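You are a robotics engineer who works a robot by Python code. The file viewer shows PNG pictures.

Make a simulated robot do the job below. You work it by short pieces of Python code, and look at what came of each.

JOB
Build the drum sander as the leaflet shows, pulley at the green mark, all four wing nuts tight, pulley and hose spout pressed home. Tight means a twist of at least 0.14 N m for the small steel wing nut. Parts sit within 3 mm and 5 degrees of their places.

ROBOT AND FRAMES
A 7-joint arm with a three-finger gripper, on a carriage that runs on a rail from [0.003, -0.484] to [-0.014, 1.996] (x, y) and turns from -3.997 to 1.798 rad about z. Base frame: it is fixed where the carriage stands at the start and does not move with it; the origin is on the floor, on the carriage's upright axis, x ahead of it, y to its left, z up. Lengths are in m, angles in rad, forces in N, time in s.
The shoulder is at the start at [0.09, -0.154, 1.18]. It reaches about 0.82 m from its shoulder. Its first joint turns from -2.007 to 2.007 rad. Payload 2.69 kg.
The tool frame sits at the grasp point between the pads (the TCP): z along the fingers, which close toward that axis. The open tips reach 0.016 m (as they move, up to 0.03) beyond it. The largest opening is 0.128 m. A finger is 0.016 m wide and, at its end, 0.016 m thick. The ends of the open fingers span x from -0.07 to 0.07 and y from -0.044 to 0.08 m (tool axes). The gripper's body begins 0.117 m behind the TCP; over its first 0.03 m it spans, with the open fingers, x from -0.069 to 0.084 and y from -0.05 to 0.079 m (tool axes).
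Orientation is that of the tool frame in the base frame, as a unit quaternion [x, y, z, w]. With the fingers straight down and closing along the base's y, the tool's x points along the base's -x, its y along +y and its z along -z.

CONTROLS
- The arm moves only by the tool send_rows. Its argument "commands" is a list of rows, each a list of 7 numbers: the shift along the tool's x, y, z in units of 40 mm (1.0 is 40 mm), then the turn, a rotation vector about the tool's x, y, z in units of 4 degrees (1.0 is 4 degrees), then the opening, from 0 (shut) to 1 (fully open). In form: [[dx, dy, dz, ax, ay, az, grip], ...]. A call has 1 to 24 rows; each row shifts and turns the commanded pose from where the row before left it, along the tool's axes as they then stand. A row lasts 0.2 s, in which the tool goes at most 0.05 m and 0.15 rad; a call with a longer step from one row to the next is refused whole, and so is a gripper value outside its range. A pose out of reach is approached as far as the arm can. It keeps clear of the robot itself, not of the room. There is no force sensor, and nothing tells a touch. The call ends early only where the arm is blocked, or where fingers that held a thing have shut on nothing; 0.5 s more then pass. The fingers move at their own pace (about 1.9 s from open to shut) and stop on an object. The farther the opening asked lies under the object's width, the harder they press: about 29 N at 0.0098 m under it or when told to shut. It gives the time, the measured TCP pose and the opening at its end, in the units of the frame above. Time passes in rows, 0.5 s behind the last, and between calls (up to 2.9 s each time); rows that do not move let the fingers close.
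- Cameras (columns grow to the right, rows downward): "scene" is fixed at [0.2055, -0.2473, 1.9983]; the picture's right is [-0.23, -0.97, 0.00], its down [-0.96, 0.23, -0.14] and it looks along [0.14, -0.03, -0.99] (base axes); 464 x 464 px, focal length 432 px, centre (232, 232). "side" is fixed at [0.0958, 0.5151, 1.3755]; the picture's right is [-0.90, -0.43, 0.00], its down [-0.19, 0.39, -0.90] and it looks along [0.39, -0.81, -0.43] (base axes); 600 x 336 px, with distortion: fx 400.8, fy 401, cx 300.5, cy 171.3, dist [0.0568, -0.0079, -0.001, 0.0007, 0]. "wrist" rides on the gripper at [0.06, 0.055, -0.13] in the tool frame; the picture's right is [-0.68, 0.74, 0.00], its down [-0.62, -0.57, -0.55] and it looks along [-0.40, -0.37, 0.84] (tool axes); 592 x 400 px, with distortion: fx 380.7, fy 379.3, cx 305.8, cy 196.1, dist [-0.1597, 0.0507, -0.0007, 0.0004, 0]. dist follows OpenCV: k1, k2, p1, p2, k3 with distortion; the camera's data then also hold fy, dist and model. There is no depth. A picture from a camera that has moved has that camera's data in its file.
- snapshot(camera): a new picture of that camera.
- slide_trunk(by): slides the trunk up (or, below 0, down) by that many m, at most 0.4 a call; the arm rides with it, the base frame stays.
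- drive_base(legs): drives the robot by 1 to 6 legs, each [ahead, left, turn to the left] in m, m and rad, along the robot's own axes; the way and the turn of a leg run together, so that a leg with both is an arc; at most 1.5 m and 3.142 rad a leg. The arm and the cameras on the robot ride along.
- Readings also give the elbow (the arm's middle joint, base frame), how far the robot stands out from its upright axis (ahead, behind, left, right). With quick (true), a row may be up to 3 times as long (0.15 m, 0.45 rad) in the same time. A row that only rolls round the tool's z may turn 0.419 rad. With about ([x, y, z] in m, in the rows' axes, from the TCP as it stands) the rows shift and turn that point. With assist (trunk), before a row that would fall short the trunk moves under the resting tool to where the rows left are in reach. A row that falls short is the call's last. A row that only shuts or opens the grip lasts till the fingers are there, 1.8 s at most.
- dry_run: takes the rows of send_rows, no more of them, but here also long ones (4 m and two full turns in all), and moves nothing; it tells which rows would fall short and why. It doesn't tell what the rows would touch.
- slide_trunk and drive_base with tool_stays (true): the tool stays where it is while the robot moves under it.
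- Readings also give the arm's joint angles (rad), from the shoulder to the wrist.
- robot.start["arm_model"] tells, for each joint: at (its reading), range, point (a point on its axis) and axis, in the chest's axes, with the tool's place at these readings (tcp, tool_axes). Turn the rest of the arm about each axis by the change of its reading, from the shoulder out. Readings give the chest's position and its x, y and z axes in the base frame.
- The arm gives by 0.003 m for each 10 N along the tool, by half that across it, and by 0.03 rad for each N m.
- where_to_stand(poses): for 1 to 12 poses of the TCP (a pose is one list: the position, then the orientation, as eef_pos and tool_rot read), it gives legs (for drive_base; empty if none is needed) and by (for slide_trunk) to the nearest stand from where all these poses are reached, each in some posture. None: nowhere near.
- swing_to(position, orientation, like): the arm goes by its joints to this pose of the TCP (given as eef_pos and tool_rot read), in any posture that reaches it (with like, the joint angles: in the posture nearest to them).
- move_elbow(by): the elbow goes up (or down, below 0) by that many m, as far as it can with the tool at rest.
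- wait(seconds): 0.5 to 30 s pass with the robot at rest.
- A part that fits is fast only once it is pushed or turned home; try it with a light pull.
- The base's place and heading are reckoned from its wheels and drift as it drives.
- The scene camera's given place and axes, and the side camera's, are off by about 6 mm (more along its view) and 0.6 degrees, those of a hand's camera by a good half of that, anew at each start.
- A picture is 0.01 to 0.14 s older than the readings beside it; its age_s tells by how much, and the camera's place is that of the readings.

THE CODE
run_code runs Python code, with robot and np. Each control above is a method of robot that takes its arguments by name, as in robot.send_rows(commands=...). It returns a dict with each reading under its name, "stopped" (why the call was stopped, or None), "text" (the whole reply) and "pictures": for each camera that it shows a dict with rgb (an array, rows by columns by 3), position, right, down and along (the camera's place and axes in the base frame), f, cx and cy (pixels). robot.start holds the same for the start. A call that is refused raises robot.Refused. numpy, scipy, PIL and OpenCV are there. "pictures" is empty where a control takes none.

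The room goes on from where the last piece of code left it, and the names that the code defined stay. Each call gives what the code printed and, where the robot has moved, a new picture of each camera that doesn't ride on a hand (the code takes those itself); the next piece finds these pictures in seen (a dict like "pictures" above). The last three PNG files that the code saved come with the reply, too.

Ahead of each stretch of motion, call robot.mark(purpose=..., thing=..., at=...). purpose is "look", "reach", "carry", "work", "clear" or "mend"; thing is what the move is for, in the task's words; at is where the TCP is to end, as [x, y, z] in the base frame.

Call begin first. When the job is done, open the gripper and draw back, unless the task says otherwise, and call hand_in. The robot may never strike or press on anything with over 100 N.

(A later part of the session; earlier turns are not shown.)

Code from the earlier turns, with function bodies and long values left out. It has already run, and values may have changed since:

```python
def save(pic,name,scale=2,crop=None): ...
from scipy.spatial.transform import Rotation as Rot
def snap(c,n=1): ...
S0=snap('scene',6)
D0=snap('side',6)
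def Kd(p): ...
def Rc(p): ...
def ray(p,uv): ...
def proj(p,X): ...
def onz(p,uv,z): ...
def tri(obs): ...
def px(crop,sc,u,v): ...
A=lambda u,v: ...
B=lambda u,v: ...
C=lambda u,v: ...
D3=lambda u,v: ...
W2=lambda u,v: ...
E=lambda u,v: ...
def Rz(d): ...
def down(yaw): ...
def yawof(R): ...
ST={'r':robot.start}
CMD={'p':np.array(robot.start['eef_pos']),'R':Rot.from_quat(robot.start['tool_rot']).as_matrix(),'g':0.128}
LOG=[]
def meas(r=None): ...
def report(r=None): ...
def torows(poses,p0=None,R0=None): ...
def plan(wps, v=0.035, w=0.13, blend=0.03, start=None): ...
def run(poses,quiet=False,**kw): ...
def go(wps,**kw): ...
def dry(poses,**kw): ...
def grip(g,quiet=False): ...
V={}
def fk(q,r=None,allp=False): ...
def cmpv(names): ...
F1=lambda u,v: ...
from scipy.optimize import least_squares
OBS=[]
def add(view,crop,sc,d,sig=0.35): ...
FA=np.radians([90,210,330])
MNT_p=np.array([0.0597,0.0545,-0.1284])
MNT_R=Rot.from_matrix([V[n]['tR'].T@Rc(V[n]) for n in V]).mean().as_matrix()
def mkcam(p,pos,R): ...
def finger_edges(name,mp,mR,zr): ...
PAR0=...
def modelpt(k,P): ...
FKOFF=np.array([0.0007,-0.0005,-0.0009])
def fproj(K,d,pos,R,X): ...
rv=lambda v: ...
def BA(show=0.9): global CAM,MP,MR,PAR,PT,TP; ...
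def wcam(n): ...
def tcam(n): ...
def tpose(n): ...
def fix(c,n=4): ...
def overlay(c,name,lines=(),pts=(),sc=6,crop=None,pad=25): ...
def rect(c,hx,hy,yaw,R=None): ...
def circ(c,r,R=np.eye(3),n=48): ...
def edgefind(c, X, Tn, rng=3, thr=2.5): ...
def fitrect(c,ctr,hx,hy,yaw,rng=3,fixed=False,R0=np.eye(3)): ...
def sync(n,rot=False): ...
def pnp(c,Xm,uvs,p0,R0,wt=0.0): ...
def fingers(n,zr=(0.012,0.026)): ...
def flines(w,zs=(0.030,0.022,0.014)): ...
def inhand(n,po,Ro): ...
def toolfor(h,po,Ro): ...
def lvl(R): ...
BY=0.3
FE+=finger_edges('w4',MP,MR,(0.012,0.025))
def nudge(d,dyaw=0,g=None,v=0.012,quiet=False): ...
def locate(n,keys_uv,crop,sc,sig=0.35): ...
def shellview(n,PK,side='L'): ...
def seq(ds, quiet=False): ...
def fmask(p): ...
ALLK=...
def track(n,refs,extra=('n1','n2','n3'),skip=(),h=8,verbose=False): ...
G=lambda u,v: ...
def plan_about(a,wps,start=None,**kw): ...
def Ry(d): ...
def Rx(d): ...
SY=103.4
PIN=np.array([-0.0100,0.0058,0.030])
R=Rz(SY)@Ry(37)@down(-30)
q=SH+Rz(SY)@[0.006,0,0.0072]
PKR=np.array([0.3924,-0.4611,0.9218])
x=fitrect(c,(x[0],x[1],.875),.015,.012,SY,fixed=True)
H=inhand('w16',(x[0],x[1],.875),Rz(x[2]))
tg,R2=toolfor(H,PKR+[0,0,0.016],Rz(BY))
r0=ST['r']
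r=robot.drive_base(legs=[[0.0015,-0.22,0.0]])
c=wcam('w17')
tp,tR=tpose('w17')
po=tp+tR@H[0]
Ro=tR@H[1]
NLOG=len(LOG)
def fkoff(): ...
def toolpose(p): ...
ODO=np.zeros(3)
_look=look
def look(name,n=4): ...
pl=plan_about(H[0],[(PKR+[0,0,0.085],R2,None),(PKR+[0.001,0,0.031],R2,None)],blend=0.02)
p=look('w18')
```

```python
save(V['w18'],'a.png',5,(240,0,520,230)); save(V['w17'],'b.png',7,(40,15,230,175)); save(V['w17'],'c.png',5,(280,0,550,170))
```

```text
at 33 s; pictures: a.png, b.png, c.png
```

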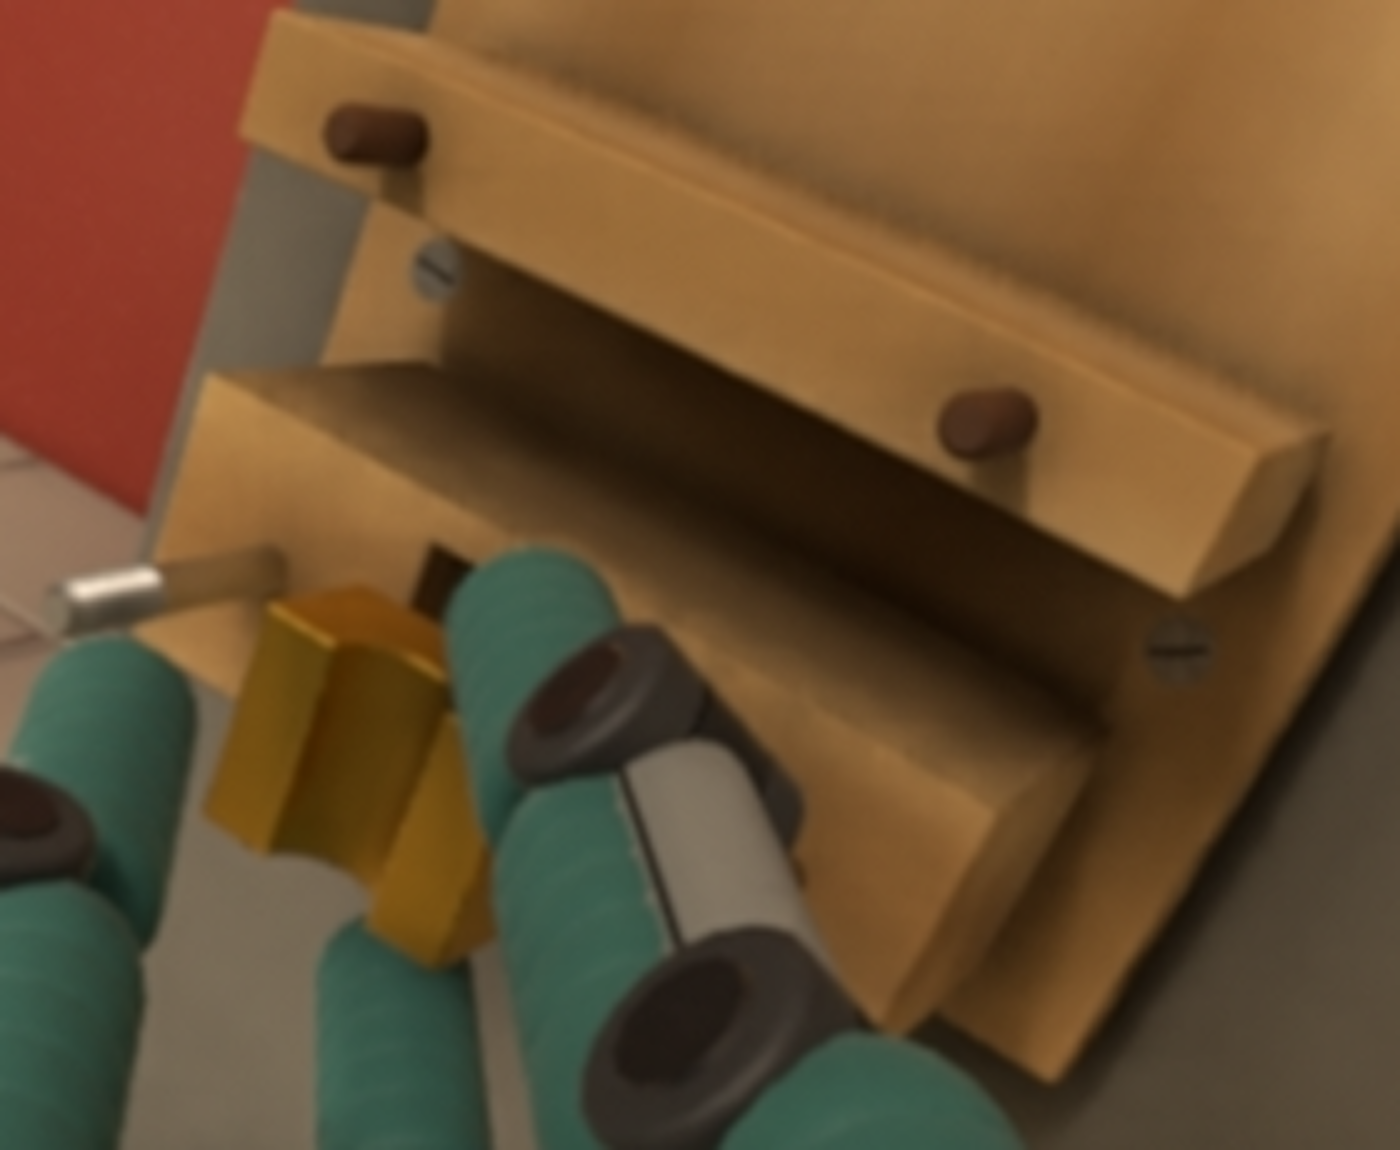

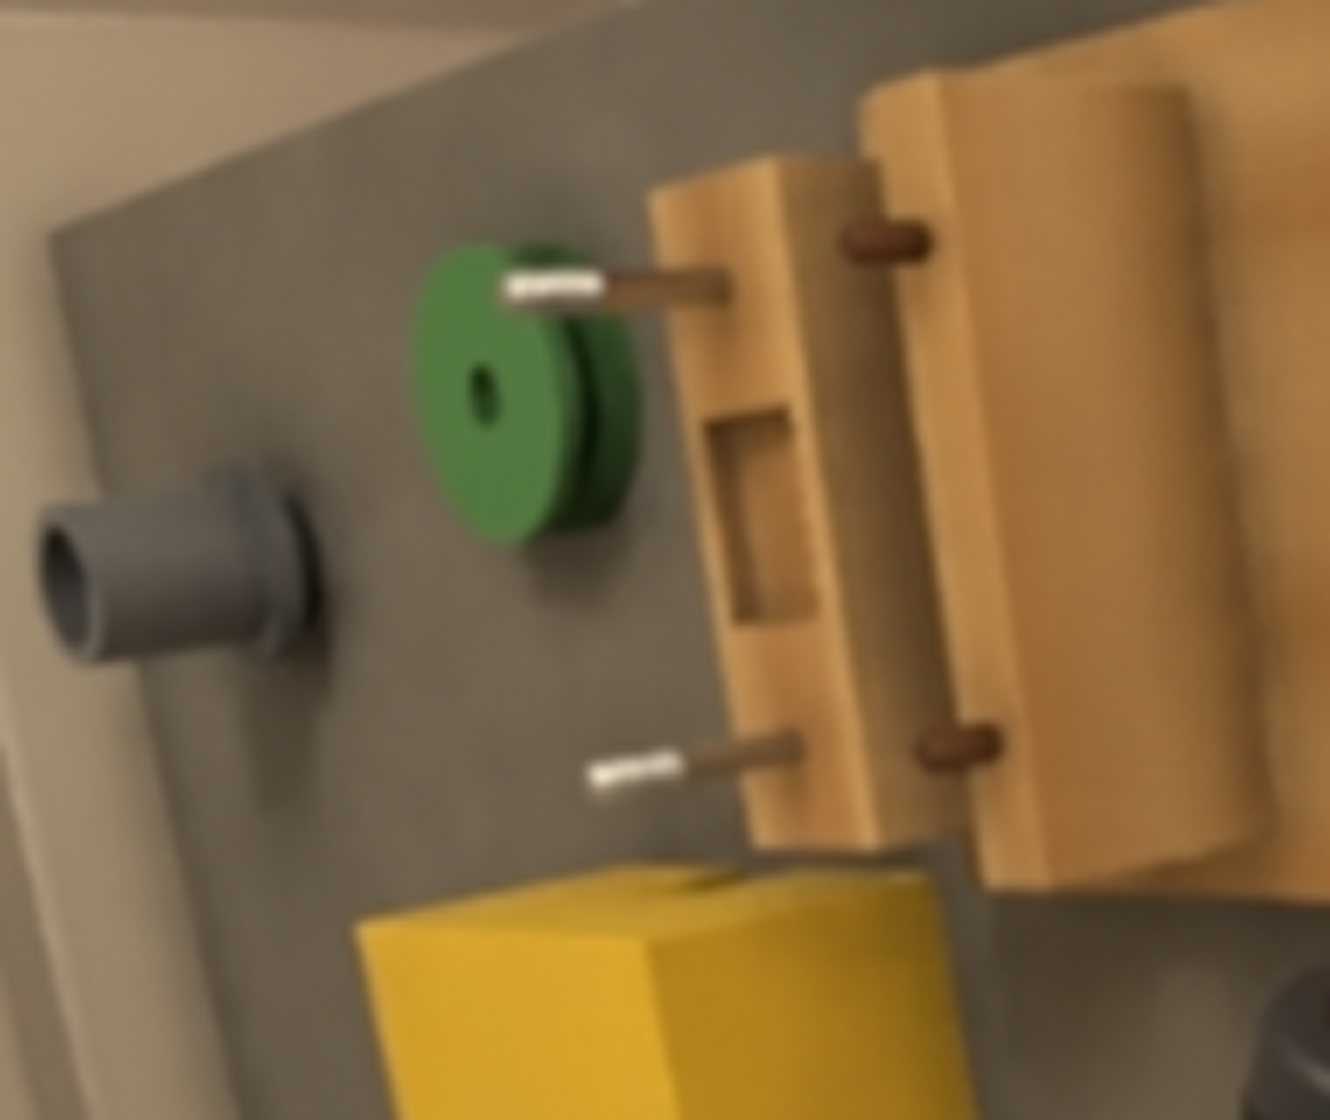

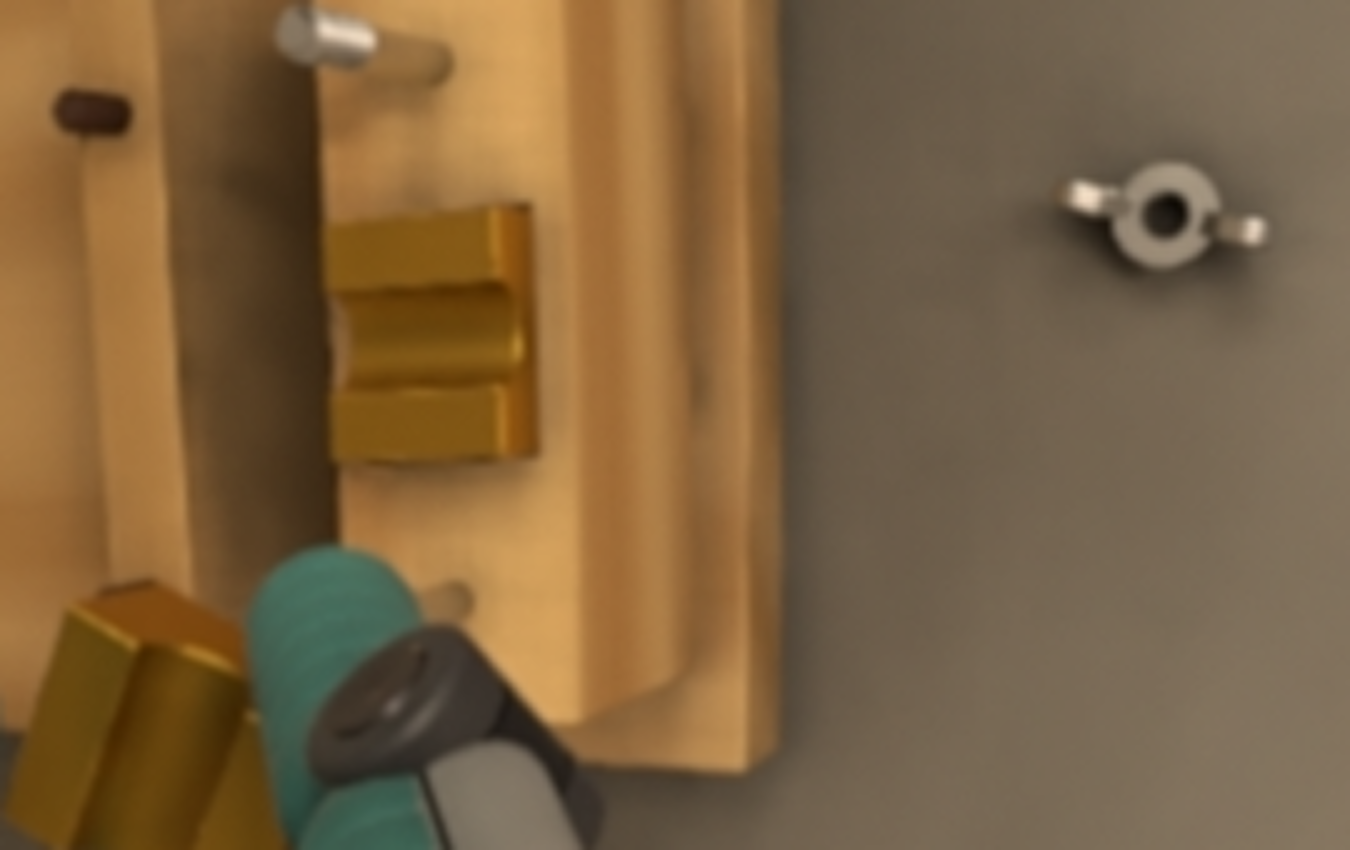

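```python
add('w18',(240,0),5,{'wl:Rno':(236,133),'wl:Rfo':(1180,601),'dt:Rn':(345,132),'dt:Rf':(966,428),'sc:Rn':(437,269),'sc:Rf':(1178,652),'bk:Rni':(206,372),'bk:Rfi':(992,810),'bk:Rfo':(880,1030),'pl:Rf':(1054,1086),'pk:Rni':(431,539),'st:Rn':(57,607)},0.35)
add('w18',(0,0),2,{'pul':(548.5,552)},0.45)
add('w17',(40,15),7,{'pul':(485,395),'spt':(66,585),'bk:Rno':(647,190),'bk:Rni':(772,154),'bk:Rfo':(752,849),'bk:Rfi':(880,850),'pk:Rno':(703,421),'pk:Rni':(789,405),'pk:Rfo':(733,627),'wl:Rno':(859,98),'wl:Rfo':(984,889),'h3':(354,923),'h4':(645,940),'st:Rn':(503,294),'st:Rf':(590,782)},0.35)
add('w17',(280,0),5,{'n2':(1166,215),'st:Ln':(296,33),'dt:Ln':(72,111),'pk:Lno':(530,203),'pk:Lfo':(540,456),'bk:Lfo':(579,724),'pl:Lf':(748,773)},0.35)
add('w17',(0,0),2,{'hh':(246,416),'h2':(232,511)},0.5)
STAND=[np.zeros(3),np.zeros(3)]; CUR=1
for n in V: V[n]['stand']=1 if n in('w17','w18') else 0
PIV=np.array([0.4,-0.33,0])
def rawpose(p):
    f,F=fk(p['rd']['joint angles'],p['rd']); Rm=Rc(p)@MNT_R.T
    R=Rot.from_matrix([p['tR'],Rm,F]).mean().as_matrix(); pc=p['position']-R@MNT_p
    return (p['tp']+pc+f+p['fkoff'])/3,R
def stx(pose,s):
    Q=rv([0,0,s[2]]); return PIV+Q@(pose[0]-PIV)+[s[0],s[1],0],Q@pose[1]
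def toolpose(p): return stx(rawpose(p),STAND[p['stand']])
def look(name,n=4):
    p=_look(name,n); p['fkoff']=fkoff(); p['stand']=CUR; return p
def BA(show=1.0):
    global PAR,PT,MP,MR
    raw={'scene':S0,'side':D0,**V}; views=sorted({o[0] for o in OBS}-{'scene','side'})
    free=sorted({o[1] for o in OBS if ':' not in o[1] or o[1][:2]=='T:'}); free=[k for k in free if sum(o[1]==k for o in OBS)>1]
    X0=[PT[k] if k in PT else tri([(raw[o[0]],tuple(o[2])) for o in OBS if o[1]==k])[0] for k in free]
    tp0={n:rawpose(V[n]) for n in views}; keys=list(PAR0); KD={n:Kd(raw[n]) for n in raw}; R0={n:Rc(raw[n]) for n in('scene','side')}; ns=len(STAND)-1; i0=18+3*ns
    fr=np.array([Rc(V[n]).T@ray(V[n],tuple(u))[1] for n,i,u in FE]); fw=np.array([V[n]['rd']['gripper_width']/2 for n,i,u in FE]); fa=FA[[i for n,i,u in FE]]
    obs=[o for o in OBS if o[1] in free or (':' in o[1] and o[1][:2]!='T:')]
    def unpack(x):
        cams={};tp={};st=[np.zeros(3)]+list(x[18:i0].reshape(-1,3))
        for j,n in enumerate(('scene','side')): cams[n]=(raw[n]['position']+x[6*j:6*j+3],rv(x[6*j+3:6*j+6])@R0[n])
        mp=MNT_p+x[12:15];mR=rv(x[15:18])@MNT_R;i=i0
        for n in views:
            p,R=stx(tp0[n],st[V[n]['stand']]);p=p+x[i:i+3];R=rv(x[i+3:i+6])@R;i+=6;tp[n]=(p,R);cams[n]=(p+R@mp,R@mR)
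        P=dict(zip(keys,x[i:i+len(keys)]));i+=len(keys)
        return cams,tp,mp,mR,P,dict(zip(free,x[i:].reshape(-1,3))),st
    def res(x):
        cams,tp,mp,mR,P,pt,st=unpack(x);r=[]
        for v,k,uv,sg in obs:
            if k in pt: X=pt[k]
            elif k[:2]=='F:':
                _,n,i=k.split(':');w=V[n]['rd']['gripper_width'];rho=w/2+P['rho0'];a=FA[int(i)]
                X=tp[n][0]+tp[n][1]@np.array([rho*np.cos(a),rho*np.sin(a),P['tip0'] if w>.1 else P['tip1']])
            else: X=modelpt(k,P)
            r.append((fproj(*KD[v],*cams[v],X)-uv)/sg)
        d=(fr@mR.T)[:,:2];d/=np.linalg.norm(d,axis=1)[:,None];ax=(fw+P['rho0'])[:,None]*np.c_[np.cos(fa),np.sin(fa)]-mp[:2]
        r.append((np.abs(d[:,0]*ax[:,1]-d[:,1]*ax[:,0])-P['fr'])/0.0003)
        r.append(x[:i0+6*len(views)]/np.array(([.007]*3+[.01]*3)*2+[.003]*3+[.006]*3+[.004,.004,.006]*ns+([.0004]*3+[.0012]*3)*len(views)))
        r.append([(pt[k][2]-P['zt'])/.0003 for k in pt if k[:2]=='T:'])
        r.append([(P[k]-PAR0[k])/{'tip0':.0005,'tip1':.0007,'rho0':.0005}.get(k,.05) for k in keys])
        return np.concatenate(r)
    x0=np.r_[np.zeros(i0+6*len(views)),[PAR[k] for k in keys],np.ravel(X0)]
    so=least_squares(res,x0,x_scale=0.001,loss='soft_l1',f_scale=1.5,max_nfev=25,ftol=1e-5)
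    cams,tp,MP,MR,PAR,PT,st=unpack(so.x); STAND[:]=st; TP.clear();TP.update(tp);CAM.clear();CAM.update({n:mkcam(raw[n],*cams[n]) for n in cams})
    sd=np.sqrt(np.diag(np.linalg.inv(so.jac.T@so.jac)))
    print('cost',so.cost,len(so.fun),len(x0)); print((1000*so.x[:18]).reshape(-1,6).round(1),'stands',(1000*so.x[18:i0]).round(1)); print('mount sd',(1000*sd[12:18]).round(2))
    for n,v in zip(views,(1000*so.x[i0:i0+6*len(views)]).reshape(-1,6).round(1)): print(n,v)
    i=i0+6*len(views); print(' '.join(f'{k}={1000*PAR[k]:.1f}({1000*sd[i+j]:.1f})' for j,k in enumerate(keys)))
    for j,o in enumerate(obs):
        e=so.fun[2*j:2*j+2]*o[3]
        if np.linalg.norm(e)>show: print('  res',o[0],o[1],e.round(2))
BA()
PKR=np.mean([modelpt('pk:R'+k,PAR) for k in('ni','no','fi','fo')],0);PKL=np.mean([modelpt('pk:L'+k,PAR) for k in('ni','no','fi','fo')],0);BY=np.degrees(PAR['byaw'])
x=fitrect(wcam('w16'),(0.4563,0.0847,PAR['zt']+.016),.015,.012,SY,fixed=True); H=inhand('w16',(x[0],x[1],PAR['zt']+.016),Rz(x[2]))
shellview('w18',PKR,'R')
G=lambda u,v:px((240,0),5,u,v)
Xm=np.array([(-15,-12,0),(-15,12,0),(15,-12,0),(-15,12,-16),(-6.2,-12,0),(-6.2,12,0),(6.2,-12,0),(6.2,12,0)])/1000
po,Ro=pnp(wcam('w18'),Xm,[G(202,817),G(269,603),G(433,972),G(354,581),G(267,858),G(336,640),G(364,925),G(447,706)],(0.394,-0.463,.953),Rz(0),30); print(po-PKR)
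```

```text
cost 253.83612538008748 629 166
[[-3.1  1.7  5.9 -1.1  0.  -1.6]
 [-0.6  3.5  0.7  8.7  0.8 -0.6]
 [ 1.8  0.1 -2.8  0.7 -2.7  0. ]] stands [ 0.2 -0.4  1.5]
mount sd [0.21 0.19 0.73 1.02 1.03 0.9 ]
w0 [-0.1  0.1  0.3  0.2 -0.7  0.3]
w1 [ 0.1  0.1 -0.  -0.8  0.1 -0.2]
w12 [ 0.1  0.   0.1  0.  -0.1  0.1]
w17 [ 0.1 -0.9 -0.3  1.7 -0.7 -0.3]
w18 [-0.1  0.9 -1.4  0.5  0.8  0.8]
w2 [ 0.3 -0.2  0.5  0.1  0.7  0.6]
w6 [-0.5 -0.   0.1  0.3  0.1  0.1]
bx=391.9(0.3) by=-336.5(0.4) byaw=5.7(1.1) L=125.2(0.2) s=33.9(0.1) zb=921.3(0.7) pkx=15.5(0.1) pky=12.1(0.1) zpb=916.3(1.1) zst=955.9(0.7) zpl=875.9(0.8) plx=65.0(0.2) ply=150.1(0.3) zt=858.3(0.9) bkx=49.8(0.1) bky=16.7(0.1) dx=34.0(0.1) dy=76.3(0.2) zd=931.8(0.7) wx=54.7(0.1) wyo=83.3(0.2) zw=921.4(0.8) scx=52.1(0.2) scy=97.4(0.2) fr=7.7(0.0) rho0=8.2(0.1) tip0=16.1(0.5) tip1=30.4(0.6)
  res w2 pb:Lni [-0.87 -1.55]
  res w2 sb:Lf [ 0.1  -1.15]
  res w2 pl:Lf [0.98 0.25]
  res w0 pk:Rni [-0.36 -1.1 ]
  res w0 pk:Rno [-1.29 -0.48]
  res w6 wl:Lfo [ 1.27 -0.18]
  res w6 dt:Rn [-1.39  0.94]
  res w6 dt:Rf [-0.75  0.97]
  res w6 pk:Rfi [ 2.32 -0.12]
  res w6 bk:Rfo [-1.97  0.42]
  res w18 bk:Rfo [-7.83 11.45]
  res w17 wl:Rno [ 1.45 -0.94]
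rect [  0.4565   0.0843 103.5453   0.015    0.012 ] n 54 med mm 0.13
shell top [ 0.3939 -0.4633  0.9514] minus pocket mm [ 1.2 -1.7 30. ] yaw 0.5339542278370727
a.png crop (232, 93, 388, 208) sc 8
pnp [ 0.3934 -0.4637  0.9505] euler zyx [ 1.01  0.78 -0.53] res [-0.5 -0.1 -0.6 -0.2  0.6 -0.3  1.1 -0.  -0.2  0.3  0.4  0.7 -0.1 -0.4 -0.5 -0.1 -0.3  0.4]
[ 0.0007 -0.0021  0.0292]
at 33 s; pictures: a.png
```

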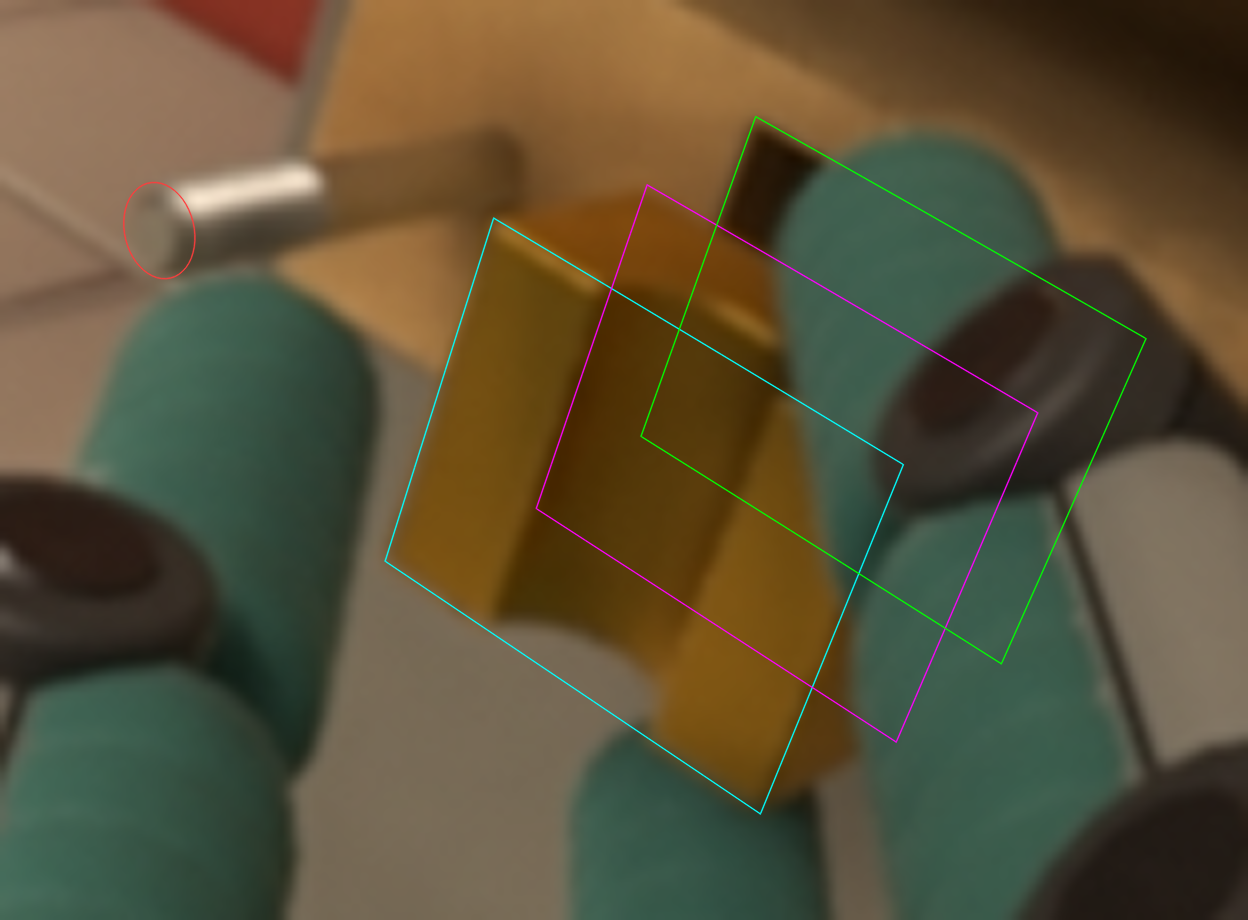

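```python
OBS[:]=[o for o in OBS if (o[0],o[1]) not in {('w18','bk:Rfo'),('w6','pk:Rfi'),('w6','bk:Rfo'),('w17','wl:Rno')}]
sync('w18'); nudge((-1.1,1.8,-12),-0.2)
look('w19'); track('w19',['w18'],extra=('pul',),skip=('pk','bk:Rfo','bk:Rno')); shellview('w19',PKR,'R')
```

```text
t 33.9 p [ 0.4088 -0.4596  0.9641] yaw -24.63 err mm [-0.   1.4  2.4] rot err mrad [-6.1 -2.   4.9] w 0.0302 q [0.599, -0.232, 0.895, 1.6, -0.675, 1.503, -0.145] chest z 1.1993 stopped None
track w19 8 pts, corr [-0.1 -0.8 -0.3 -0.1 -0.3 -0.6] med px 0.08 tcp [ 0.4091 -0.4611  0.9631] rot [-37.2 645.1] yaw -24.45
shell top [ 0.3931 -0.4616  0.9407] minus pocket mm [ 0.5 -0.  19.4] yaw 0.5268812684245986
a.png crop (217, 98, 379, 208) sc 8
at 34 s; pictures: scene, side, a.png
```

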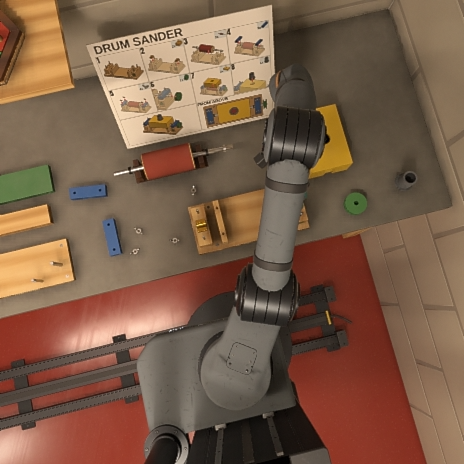

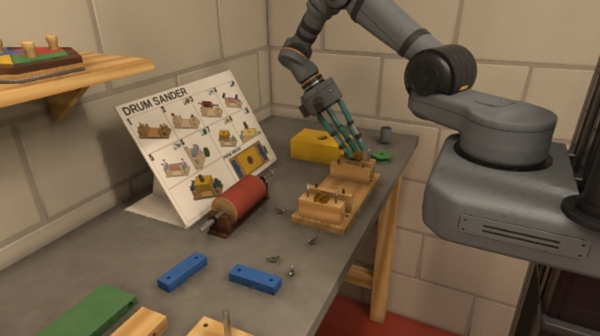

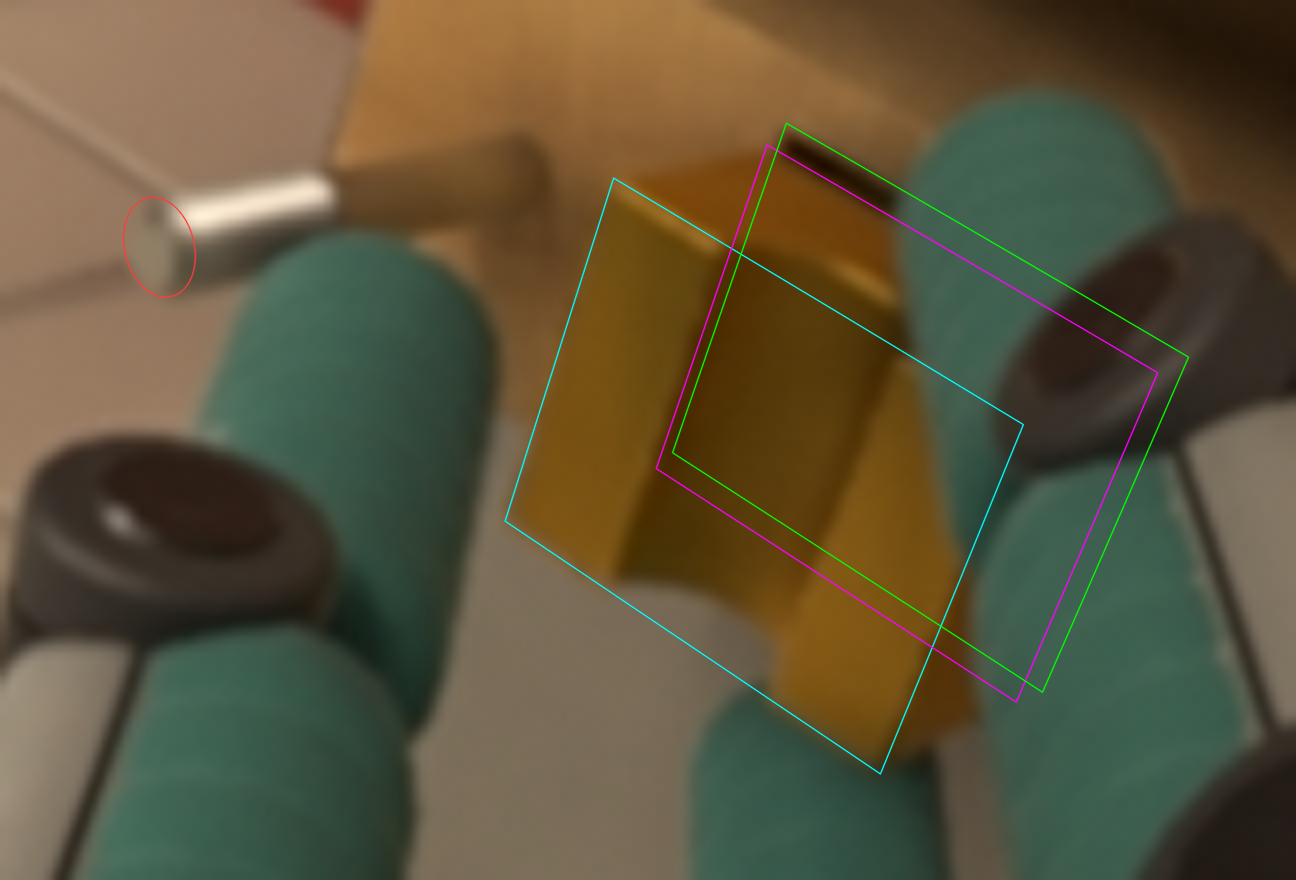

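```python
seq([(-0.3,0,-1.5),(0,0,-1.5),(0,0,-1.7),(0,0,-1.3)])
look('w20'); track('w20',['w18'],extra=('pul',),skip=('pk','bk:Rfo','bk:Rno')); shellview('w20',PKR,'R')
```

```text
t 34.9 p [ 0.4077 -0.4608  0.9589] yaw -24.52 err mm [-0.8  0.2  3.2] rot err mrad [-5.4 -1.9  6.8] w 0.0302 q [0.599, -0.23, 0.909, 1.599, -0.67, 1.489, -0.138] chest z 1.1993 stopped None
track w20 7 pts, corr [-0.  -0.6 -1.   0.3 -0.2 -1. ] med px 0.06 tcp [ 0.4084 -0.4614  0.9574] rot [-36.4 645.9] yaw -24.46
shell top [ 0.3924 -0.4619  0.935 ] minus pocket mm [-0.3 -0.2 13.7] yaw 0.4922095516156058
a.png crop (210, 100, 375, 208) sc 8
at 35 s; pictures: scene, side, a.png
```

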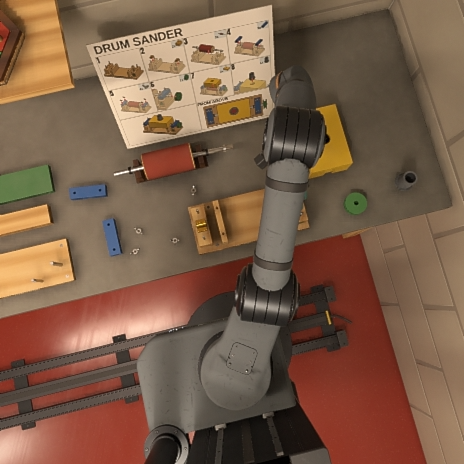

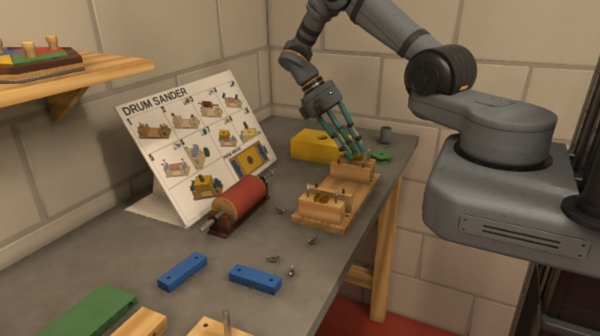

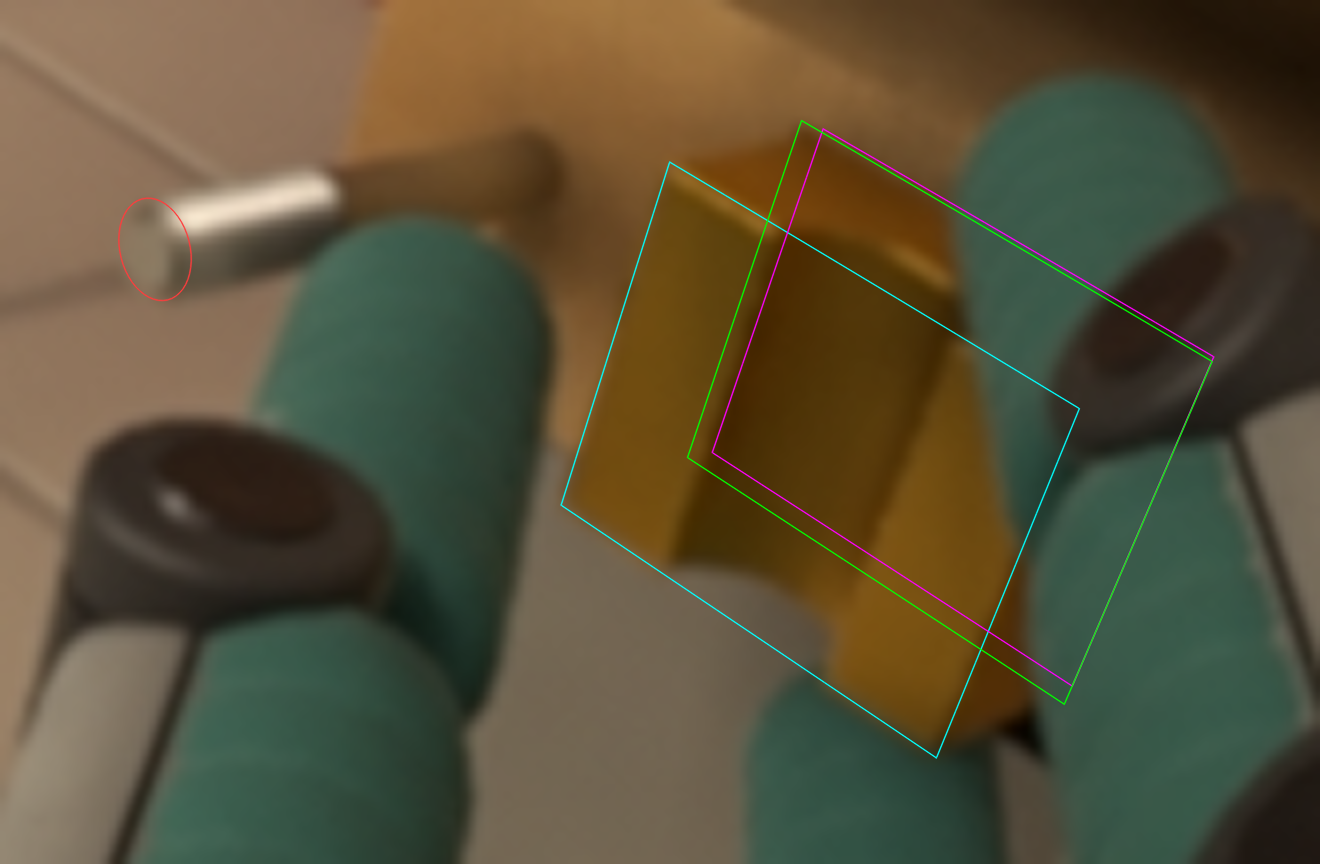

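```python
robot.mark(purpose='clear',thing='second bearing shell',at=list(CMD['p']+[0.01,0,.05]))
seq([(0,0,0,0,0.034)])
look('w21'); track('w21',['w18'],extra=('pul',),skip=('pk','bk:Rfo','bk:Rno'))
overlay(wcam('w21'),'a.png',[rect(PKR+[0,0,.010],.015,.012,BY),rect(PKR,.0156,.0124,BY)],sc=7,pad=14)
RYa=Rx(-90)  # circle normal along +y
def drumlines(c,yaw=0,R=None):
    R=Rz(yaw) if R is None else R
    return [circ(np.array(c)+R@[0,y,0],r,R@RYa) for y,r in DR]
DR=[(.15,.006),(.110,.011),(.102,.011),(.063,.034),(-.063,.034),(-.102,.011),(-.110,.011),(-.150,.008),(-.156,.008),(-.174,.006)]
DC=np.array([0.5815,-0.1675,0.905])
overlay(wcam('w2'),'b.png',drumlines(DC),sc=4,pad=10)
overlay(wcam('w17'),'c.png',drumlines(DC),sc=4,pad=10)
```

```text
t 35.5 p [ 0.4075 -0.4606  0.959 ] yaw -24.91 err mm [-1.   0.4  3.3] rot err mrad [-3.3 -0.9 -0.6] w 0.0338 q [0.6, -0.227, 0.911, 1.595, -0.668, 1.492, -0.136] chest z 1.1993 stopped None
track w21 8 pts, corr [-0.2 -0.3 -1.3 -0.1 -0.6 -1.5] med px 0.18 tcp [ 0.4084 -0.4612  0.9575] rot [-29.5 645.9] yaw -24.99
a.png crop (270, 101, 374, 206) sc 7
b.png crop (239, 35, 588, 400) sc 3
c.png crop (249, 253, 592, 400) sc 4
at 36 s; pictures: scene, side, a.png, b.png, c.png
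```

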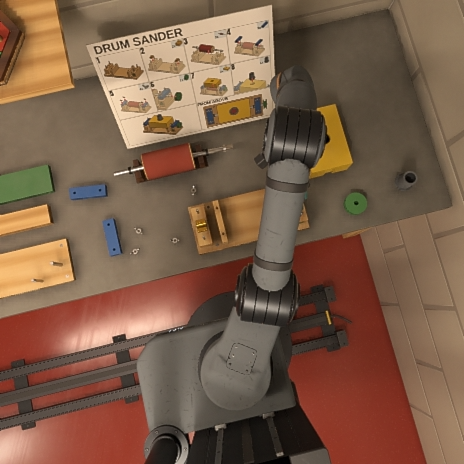

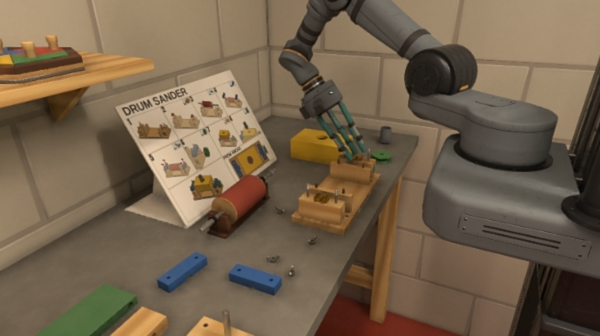

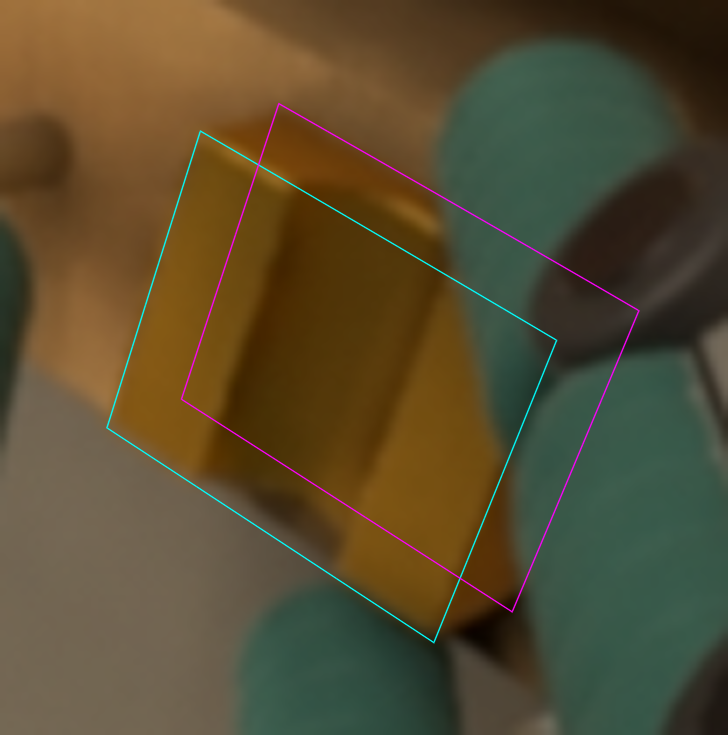

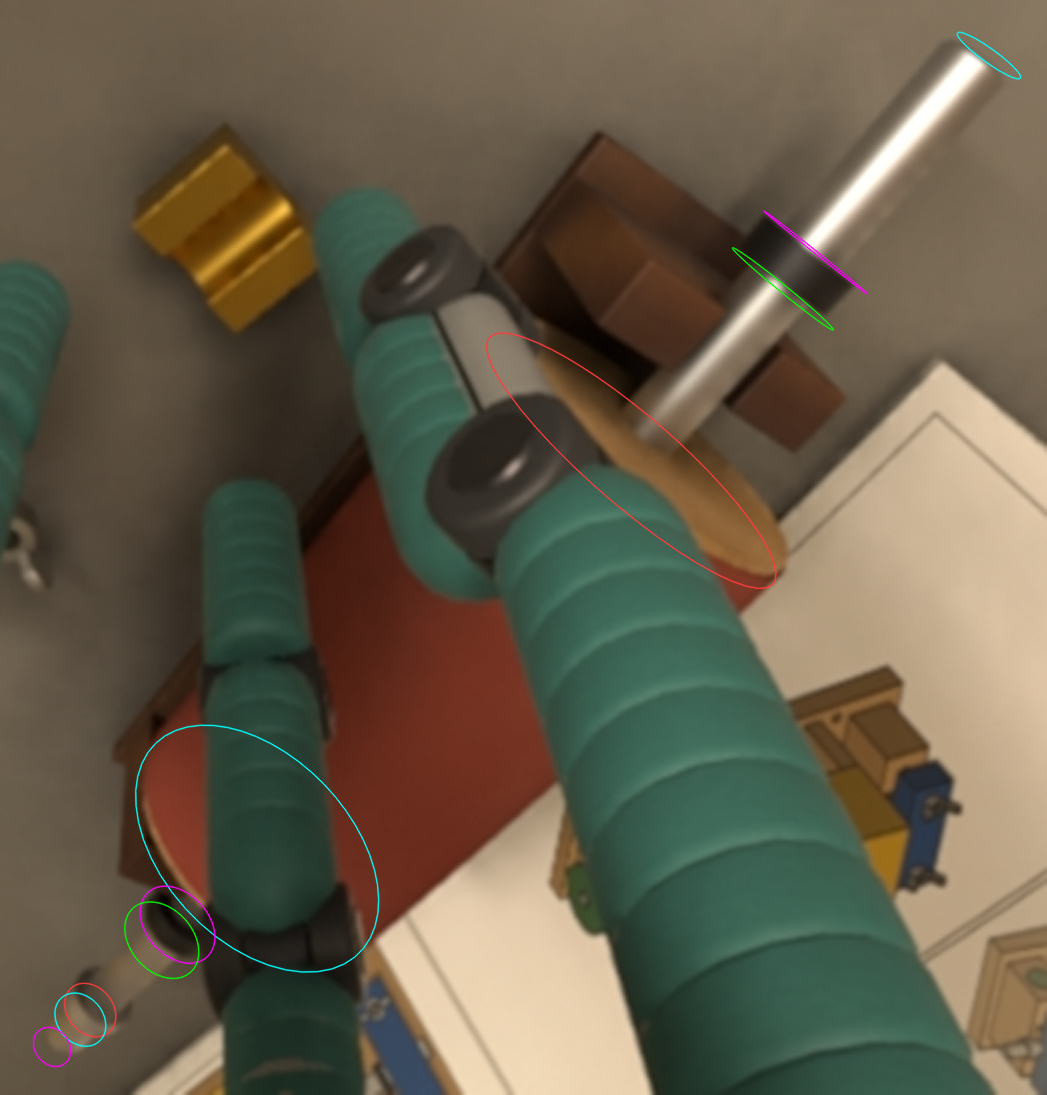

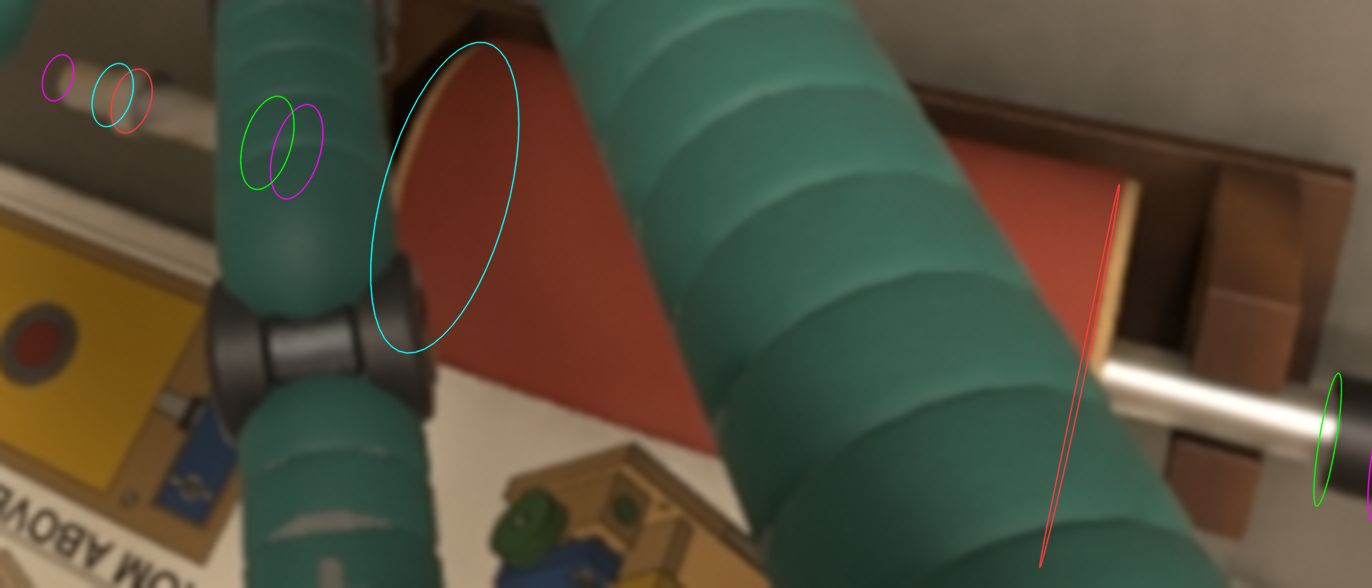

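```python
DR=[(.146,.006),(.108,.0105),(.100,.0105),(.064,.035),(-.064,.035),(-.100,.0105),(-.108,.0105),(-.150,.009),(-.156,.009),(-.174,.006)]
DC=np.array([0.5822,-0.1655,0.905])
sync('w21',True); R=down(-89.7); tgt=DC+[0,0,.008]-R[:,1]*0.0143
robot.mark(purpose='reach',thing='sanding drum',at=list(tgt))
p0=CMD['p']
pl=plan([(p0+[0.012,0,0.055],None,None),((tgt[0]-.01,tgt[1]-.02,1.03),R,0.116),((tgt[0],tgt[1],0.975),R,None)],blend=0.025); dry(pl); run(pl)
look('w22'); overlay(wcam('w22'),'a.png',drumlines(DC,0.3),[modelpt(k,PAR) for k in ALLK],sc=3,crop=(0,0,592,400))
```

```text
every row is in reach
t 38.9 p [ 0.5647 -0.1652  0.9749] yaw -89.51 err mm [-3.2  0.4 -0.1] rot err mrad [4.2 7.1 3.3] w 0.1156 q [0.154, -0.375, 0.592, 1.895, -0.192, 0.768, 1.574] chest z 1.1997 stopped None
at 39 s; pictures: scene, side, a.png
```

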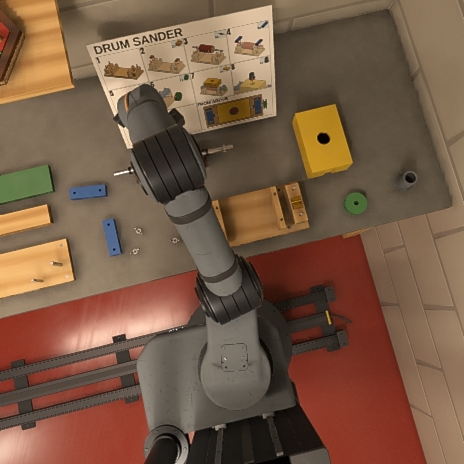

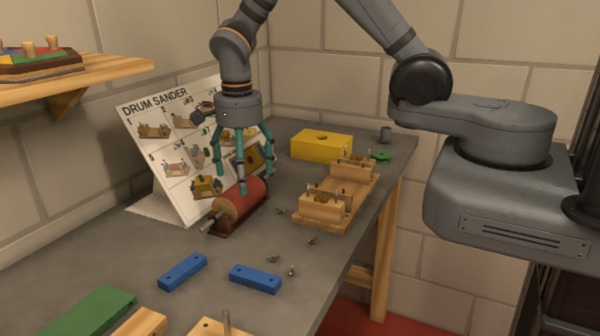

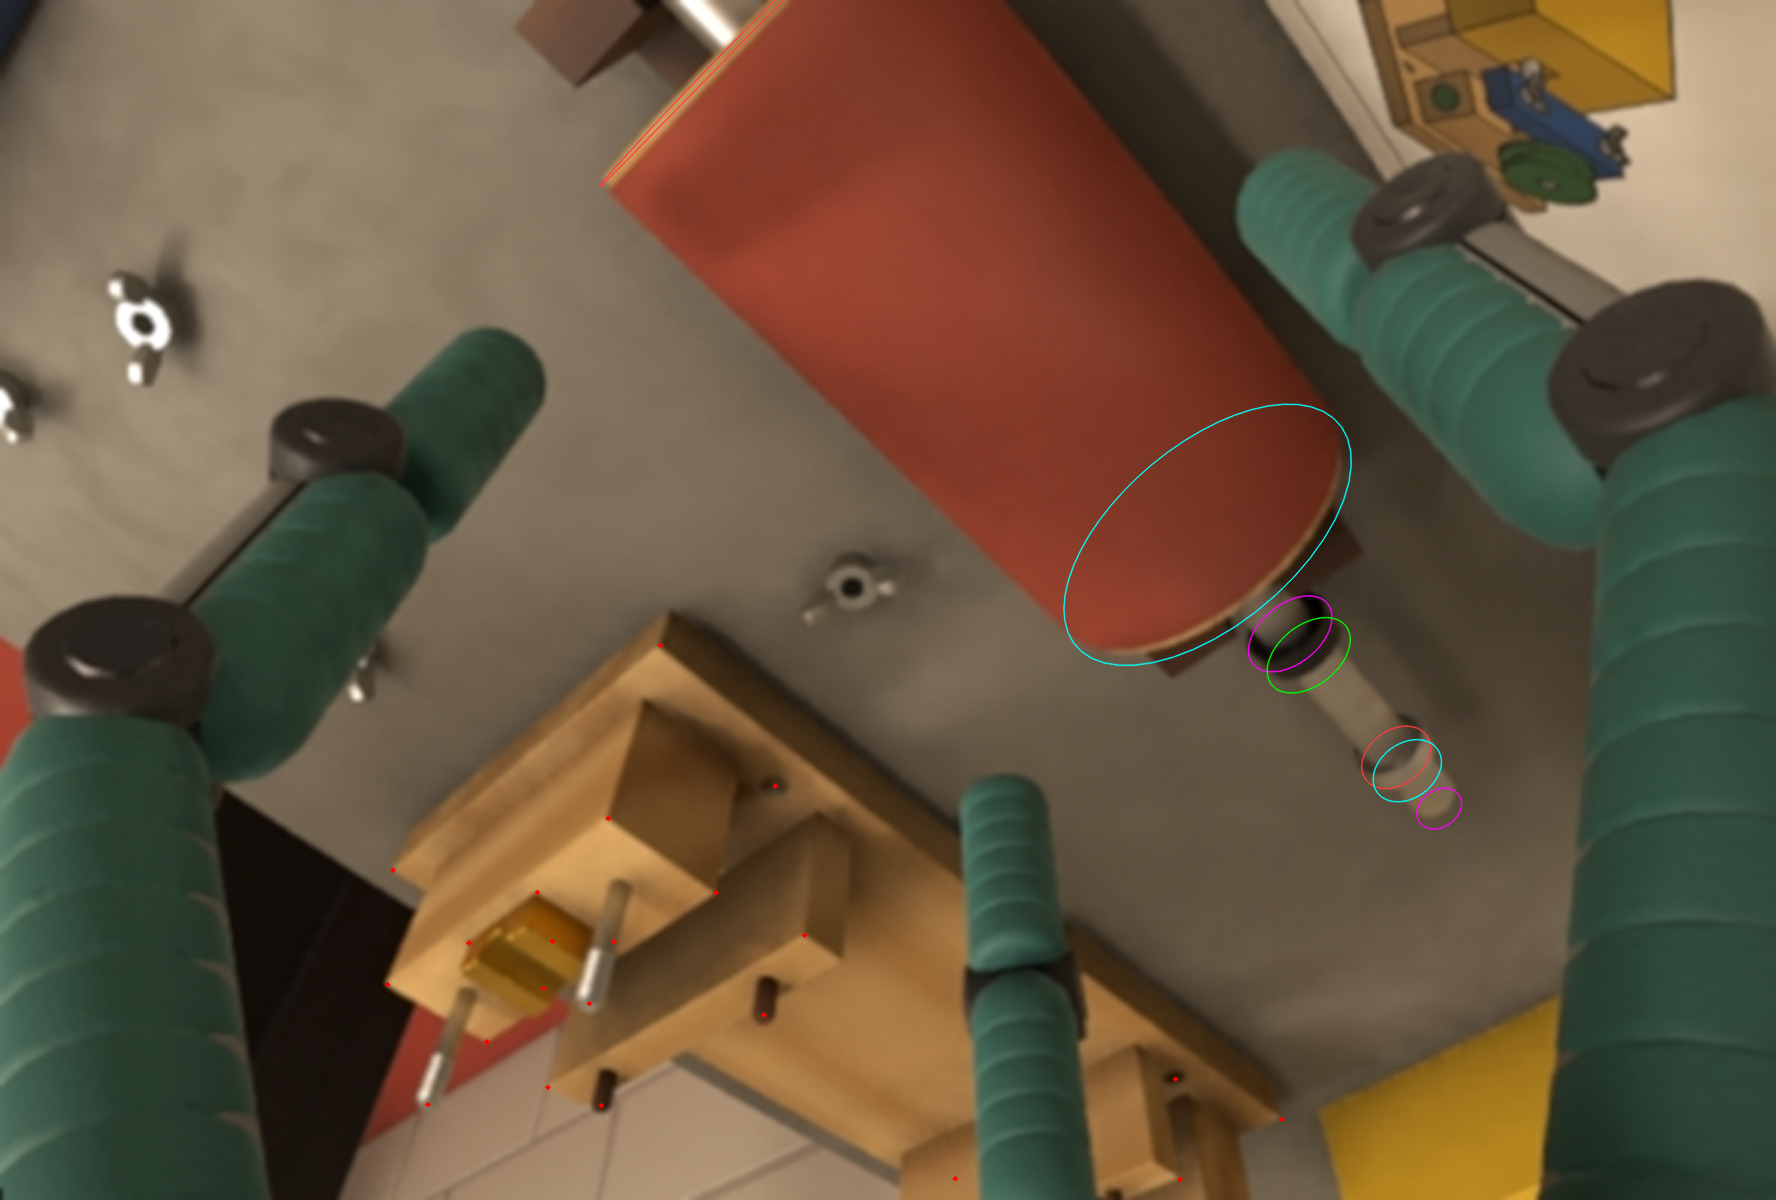

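```python
save(V['w22'],'a.png',7,(345,120,505,290)); save(V['w2'],'b.png',10,(245,310,335,400)); save(V['w17'],'c.png',12,(255,255,315,305))
```

```text
at 39 s; pictures: a.png, b.png, c.png
```

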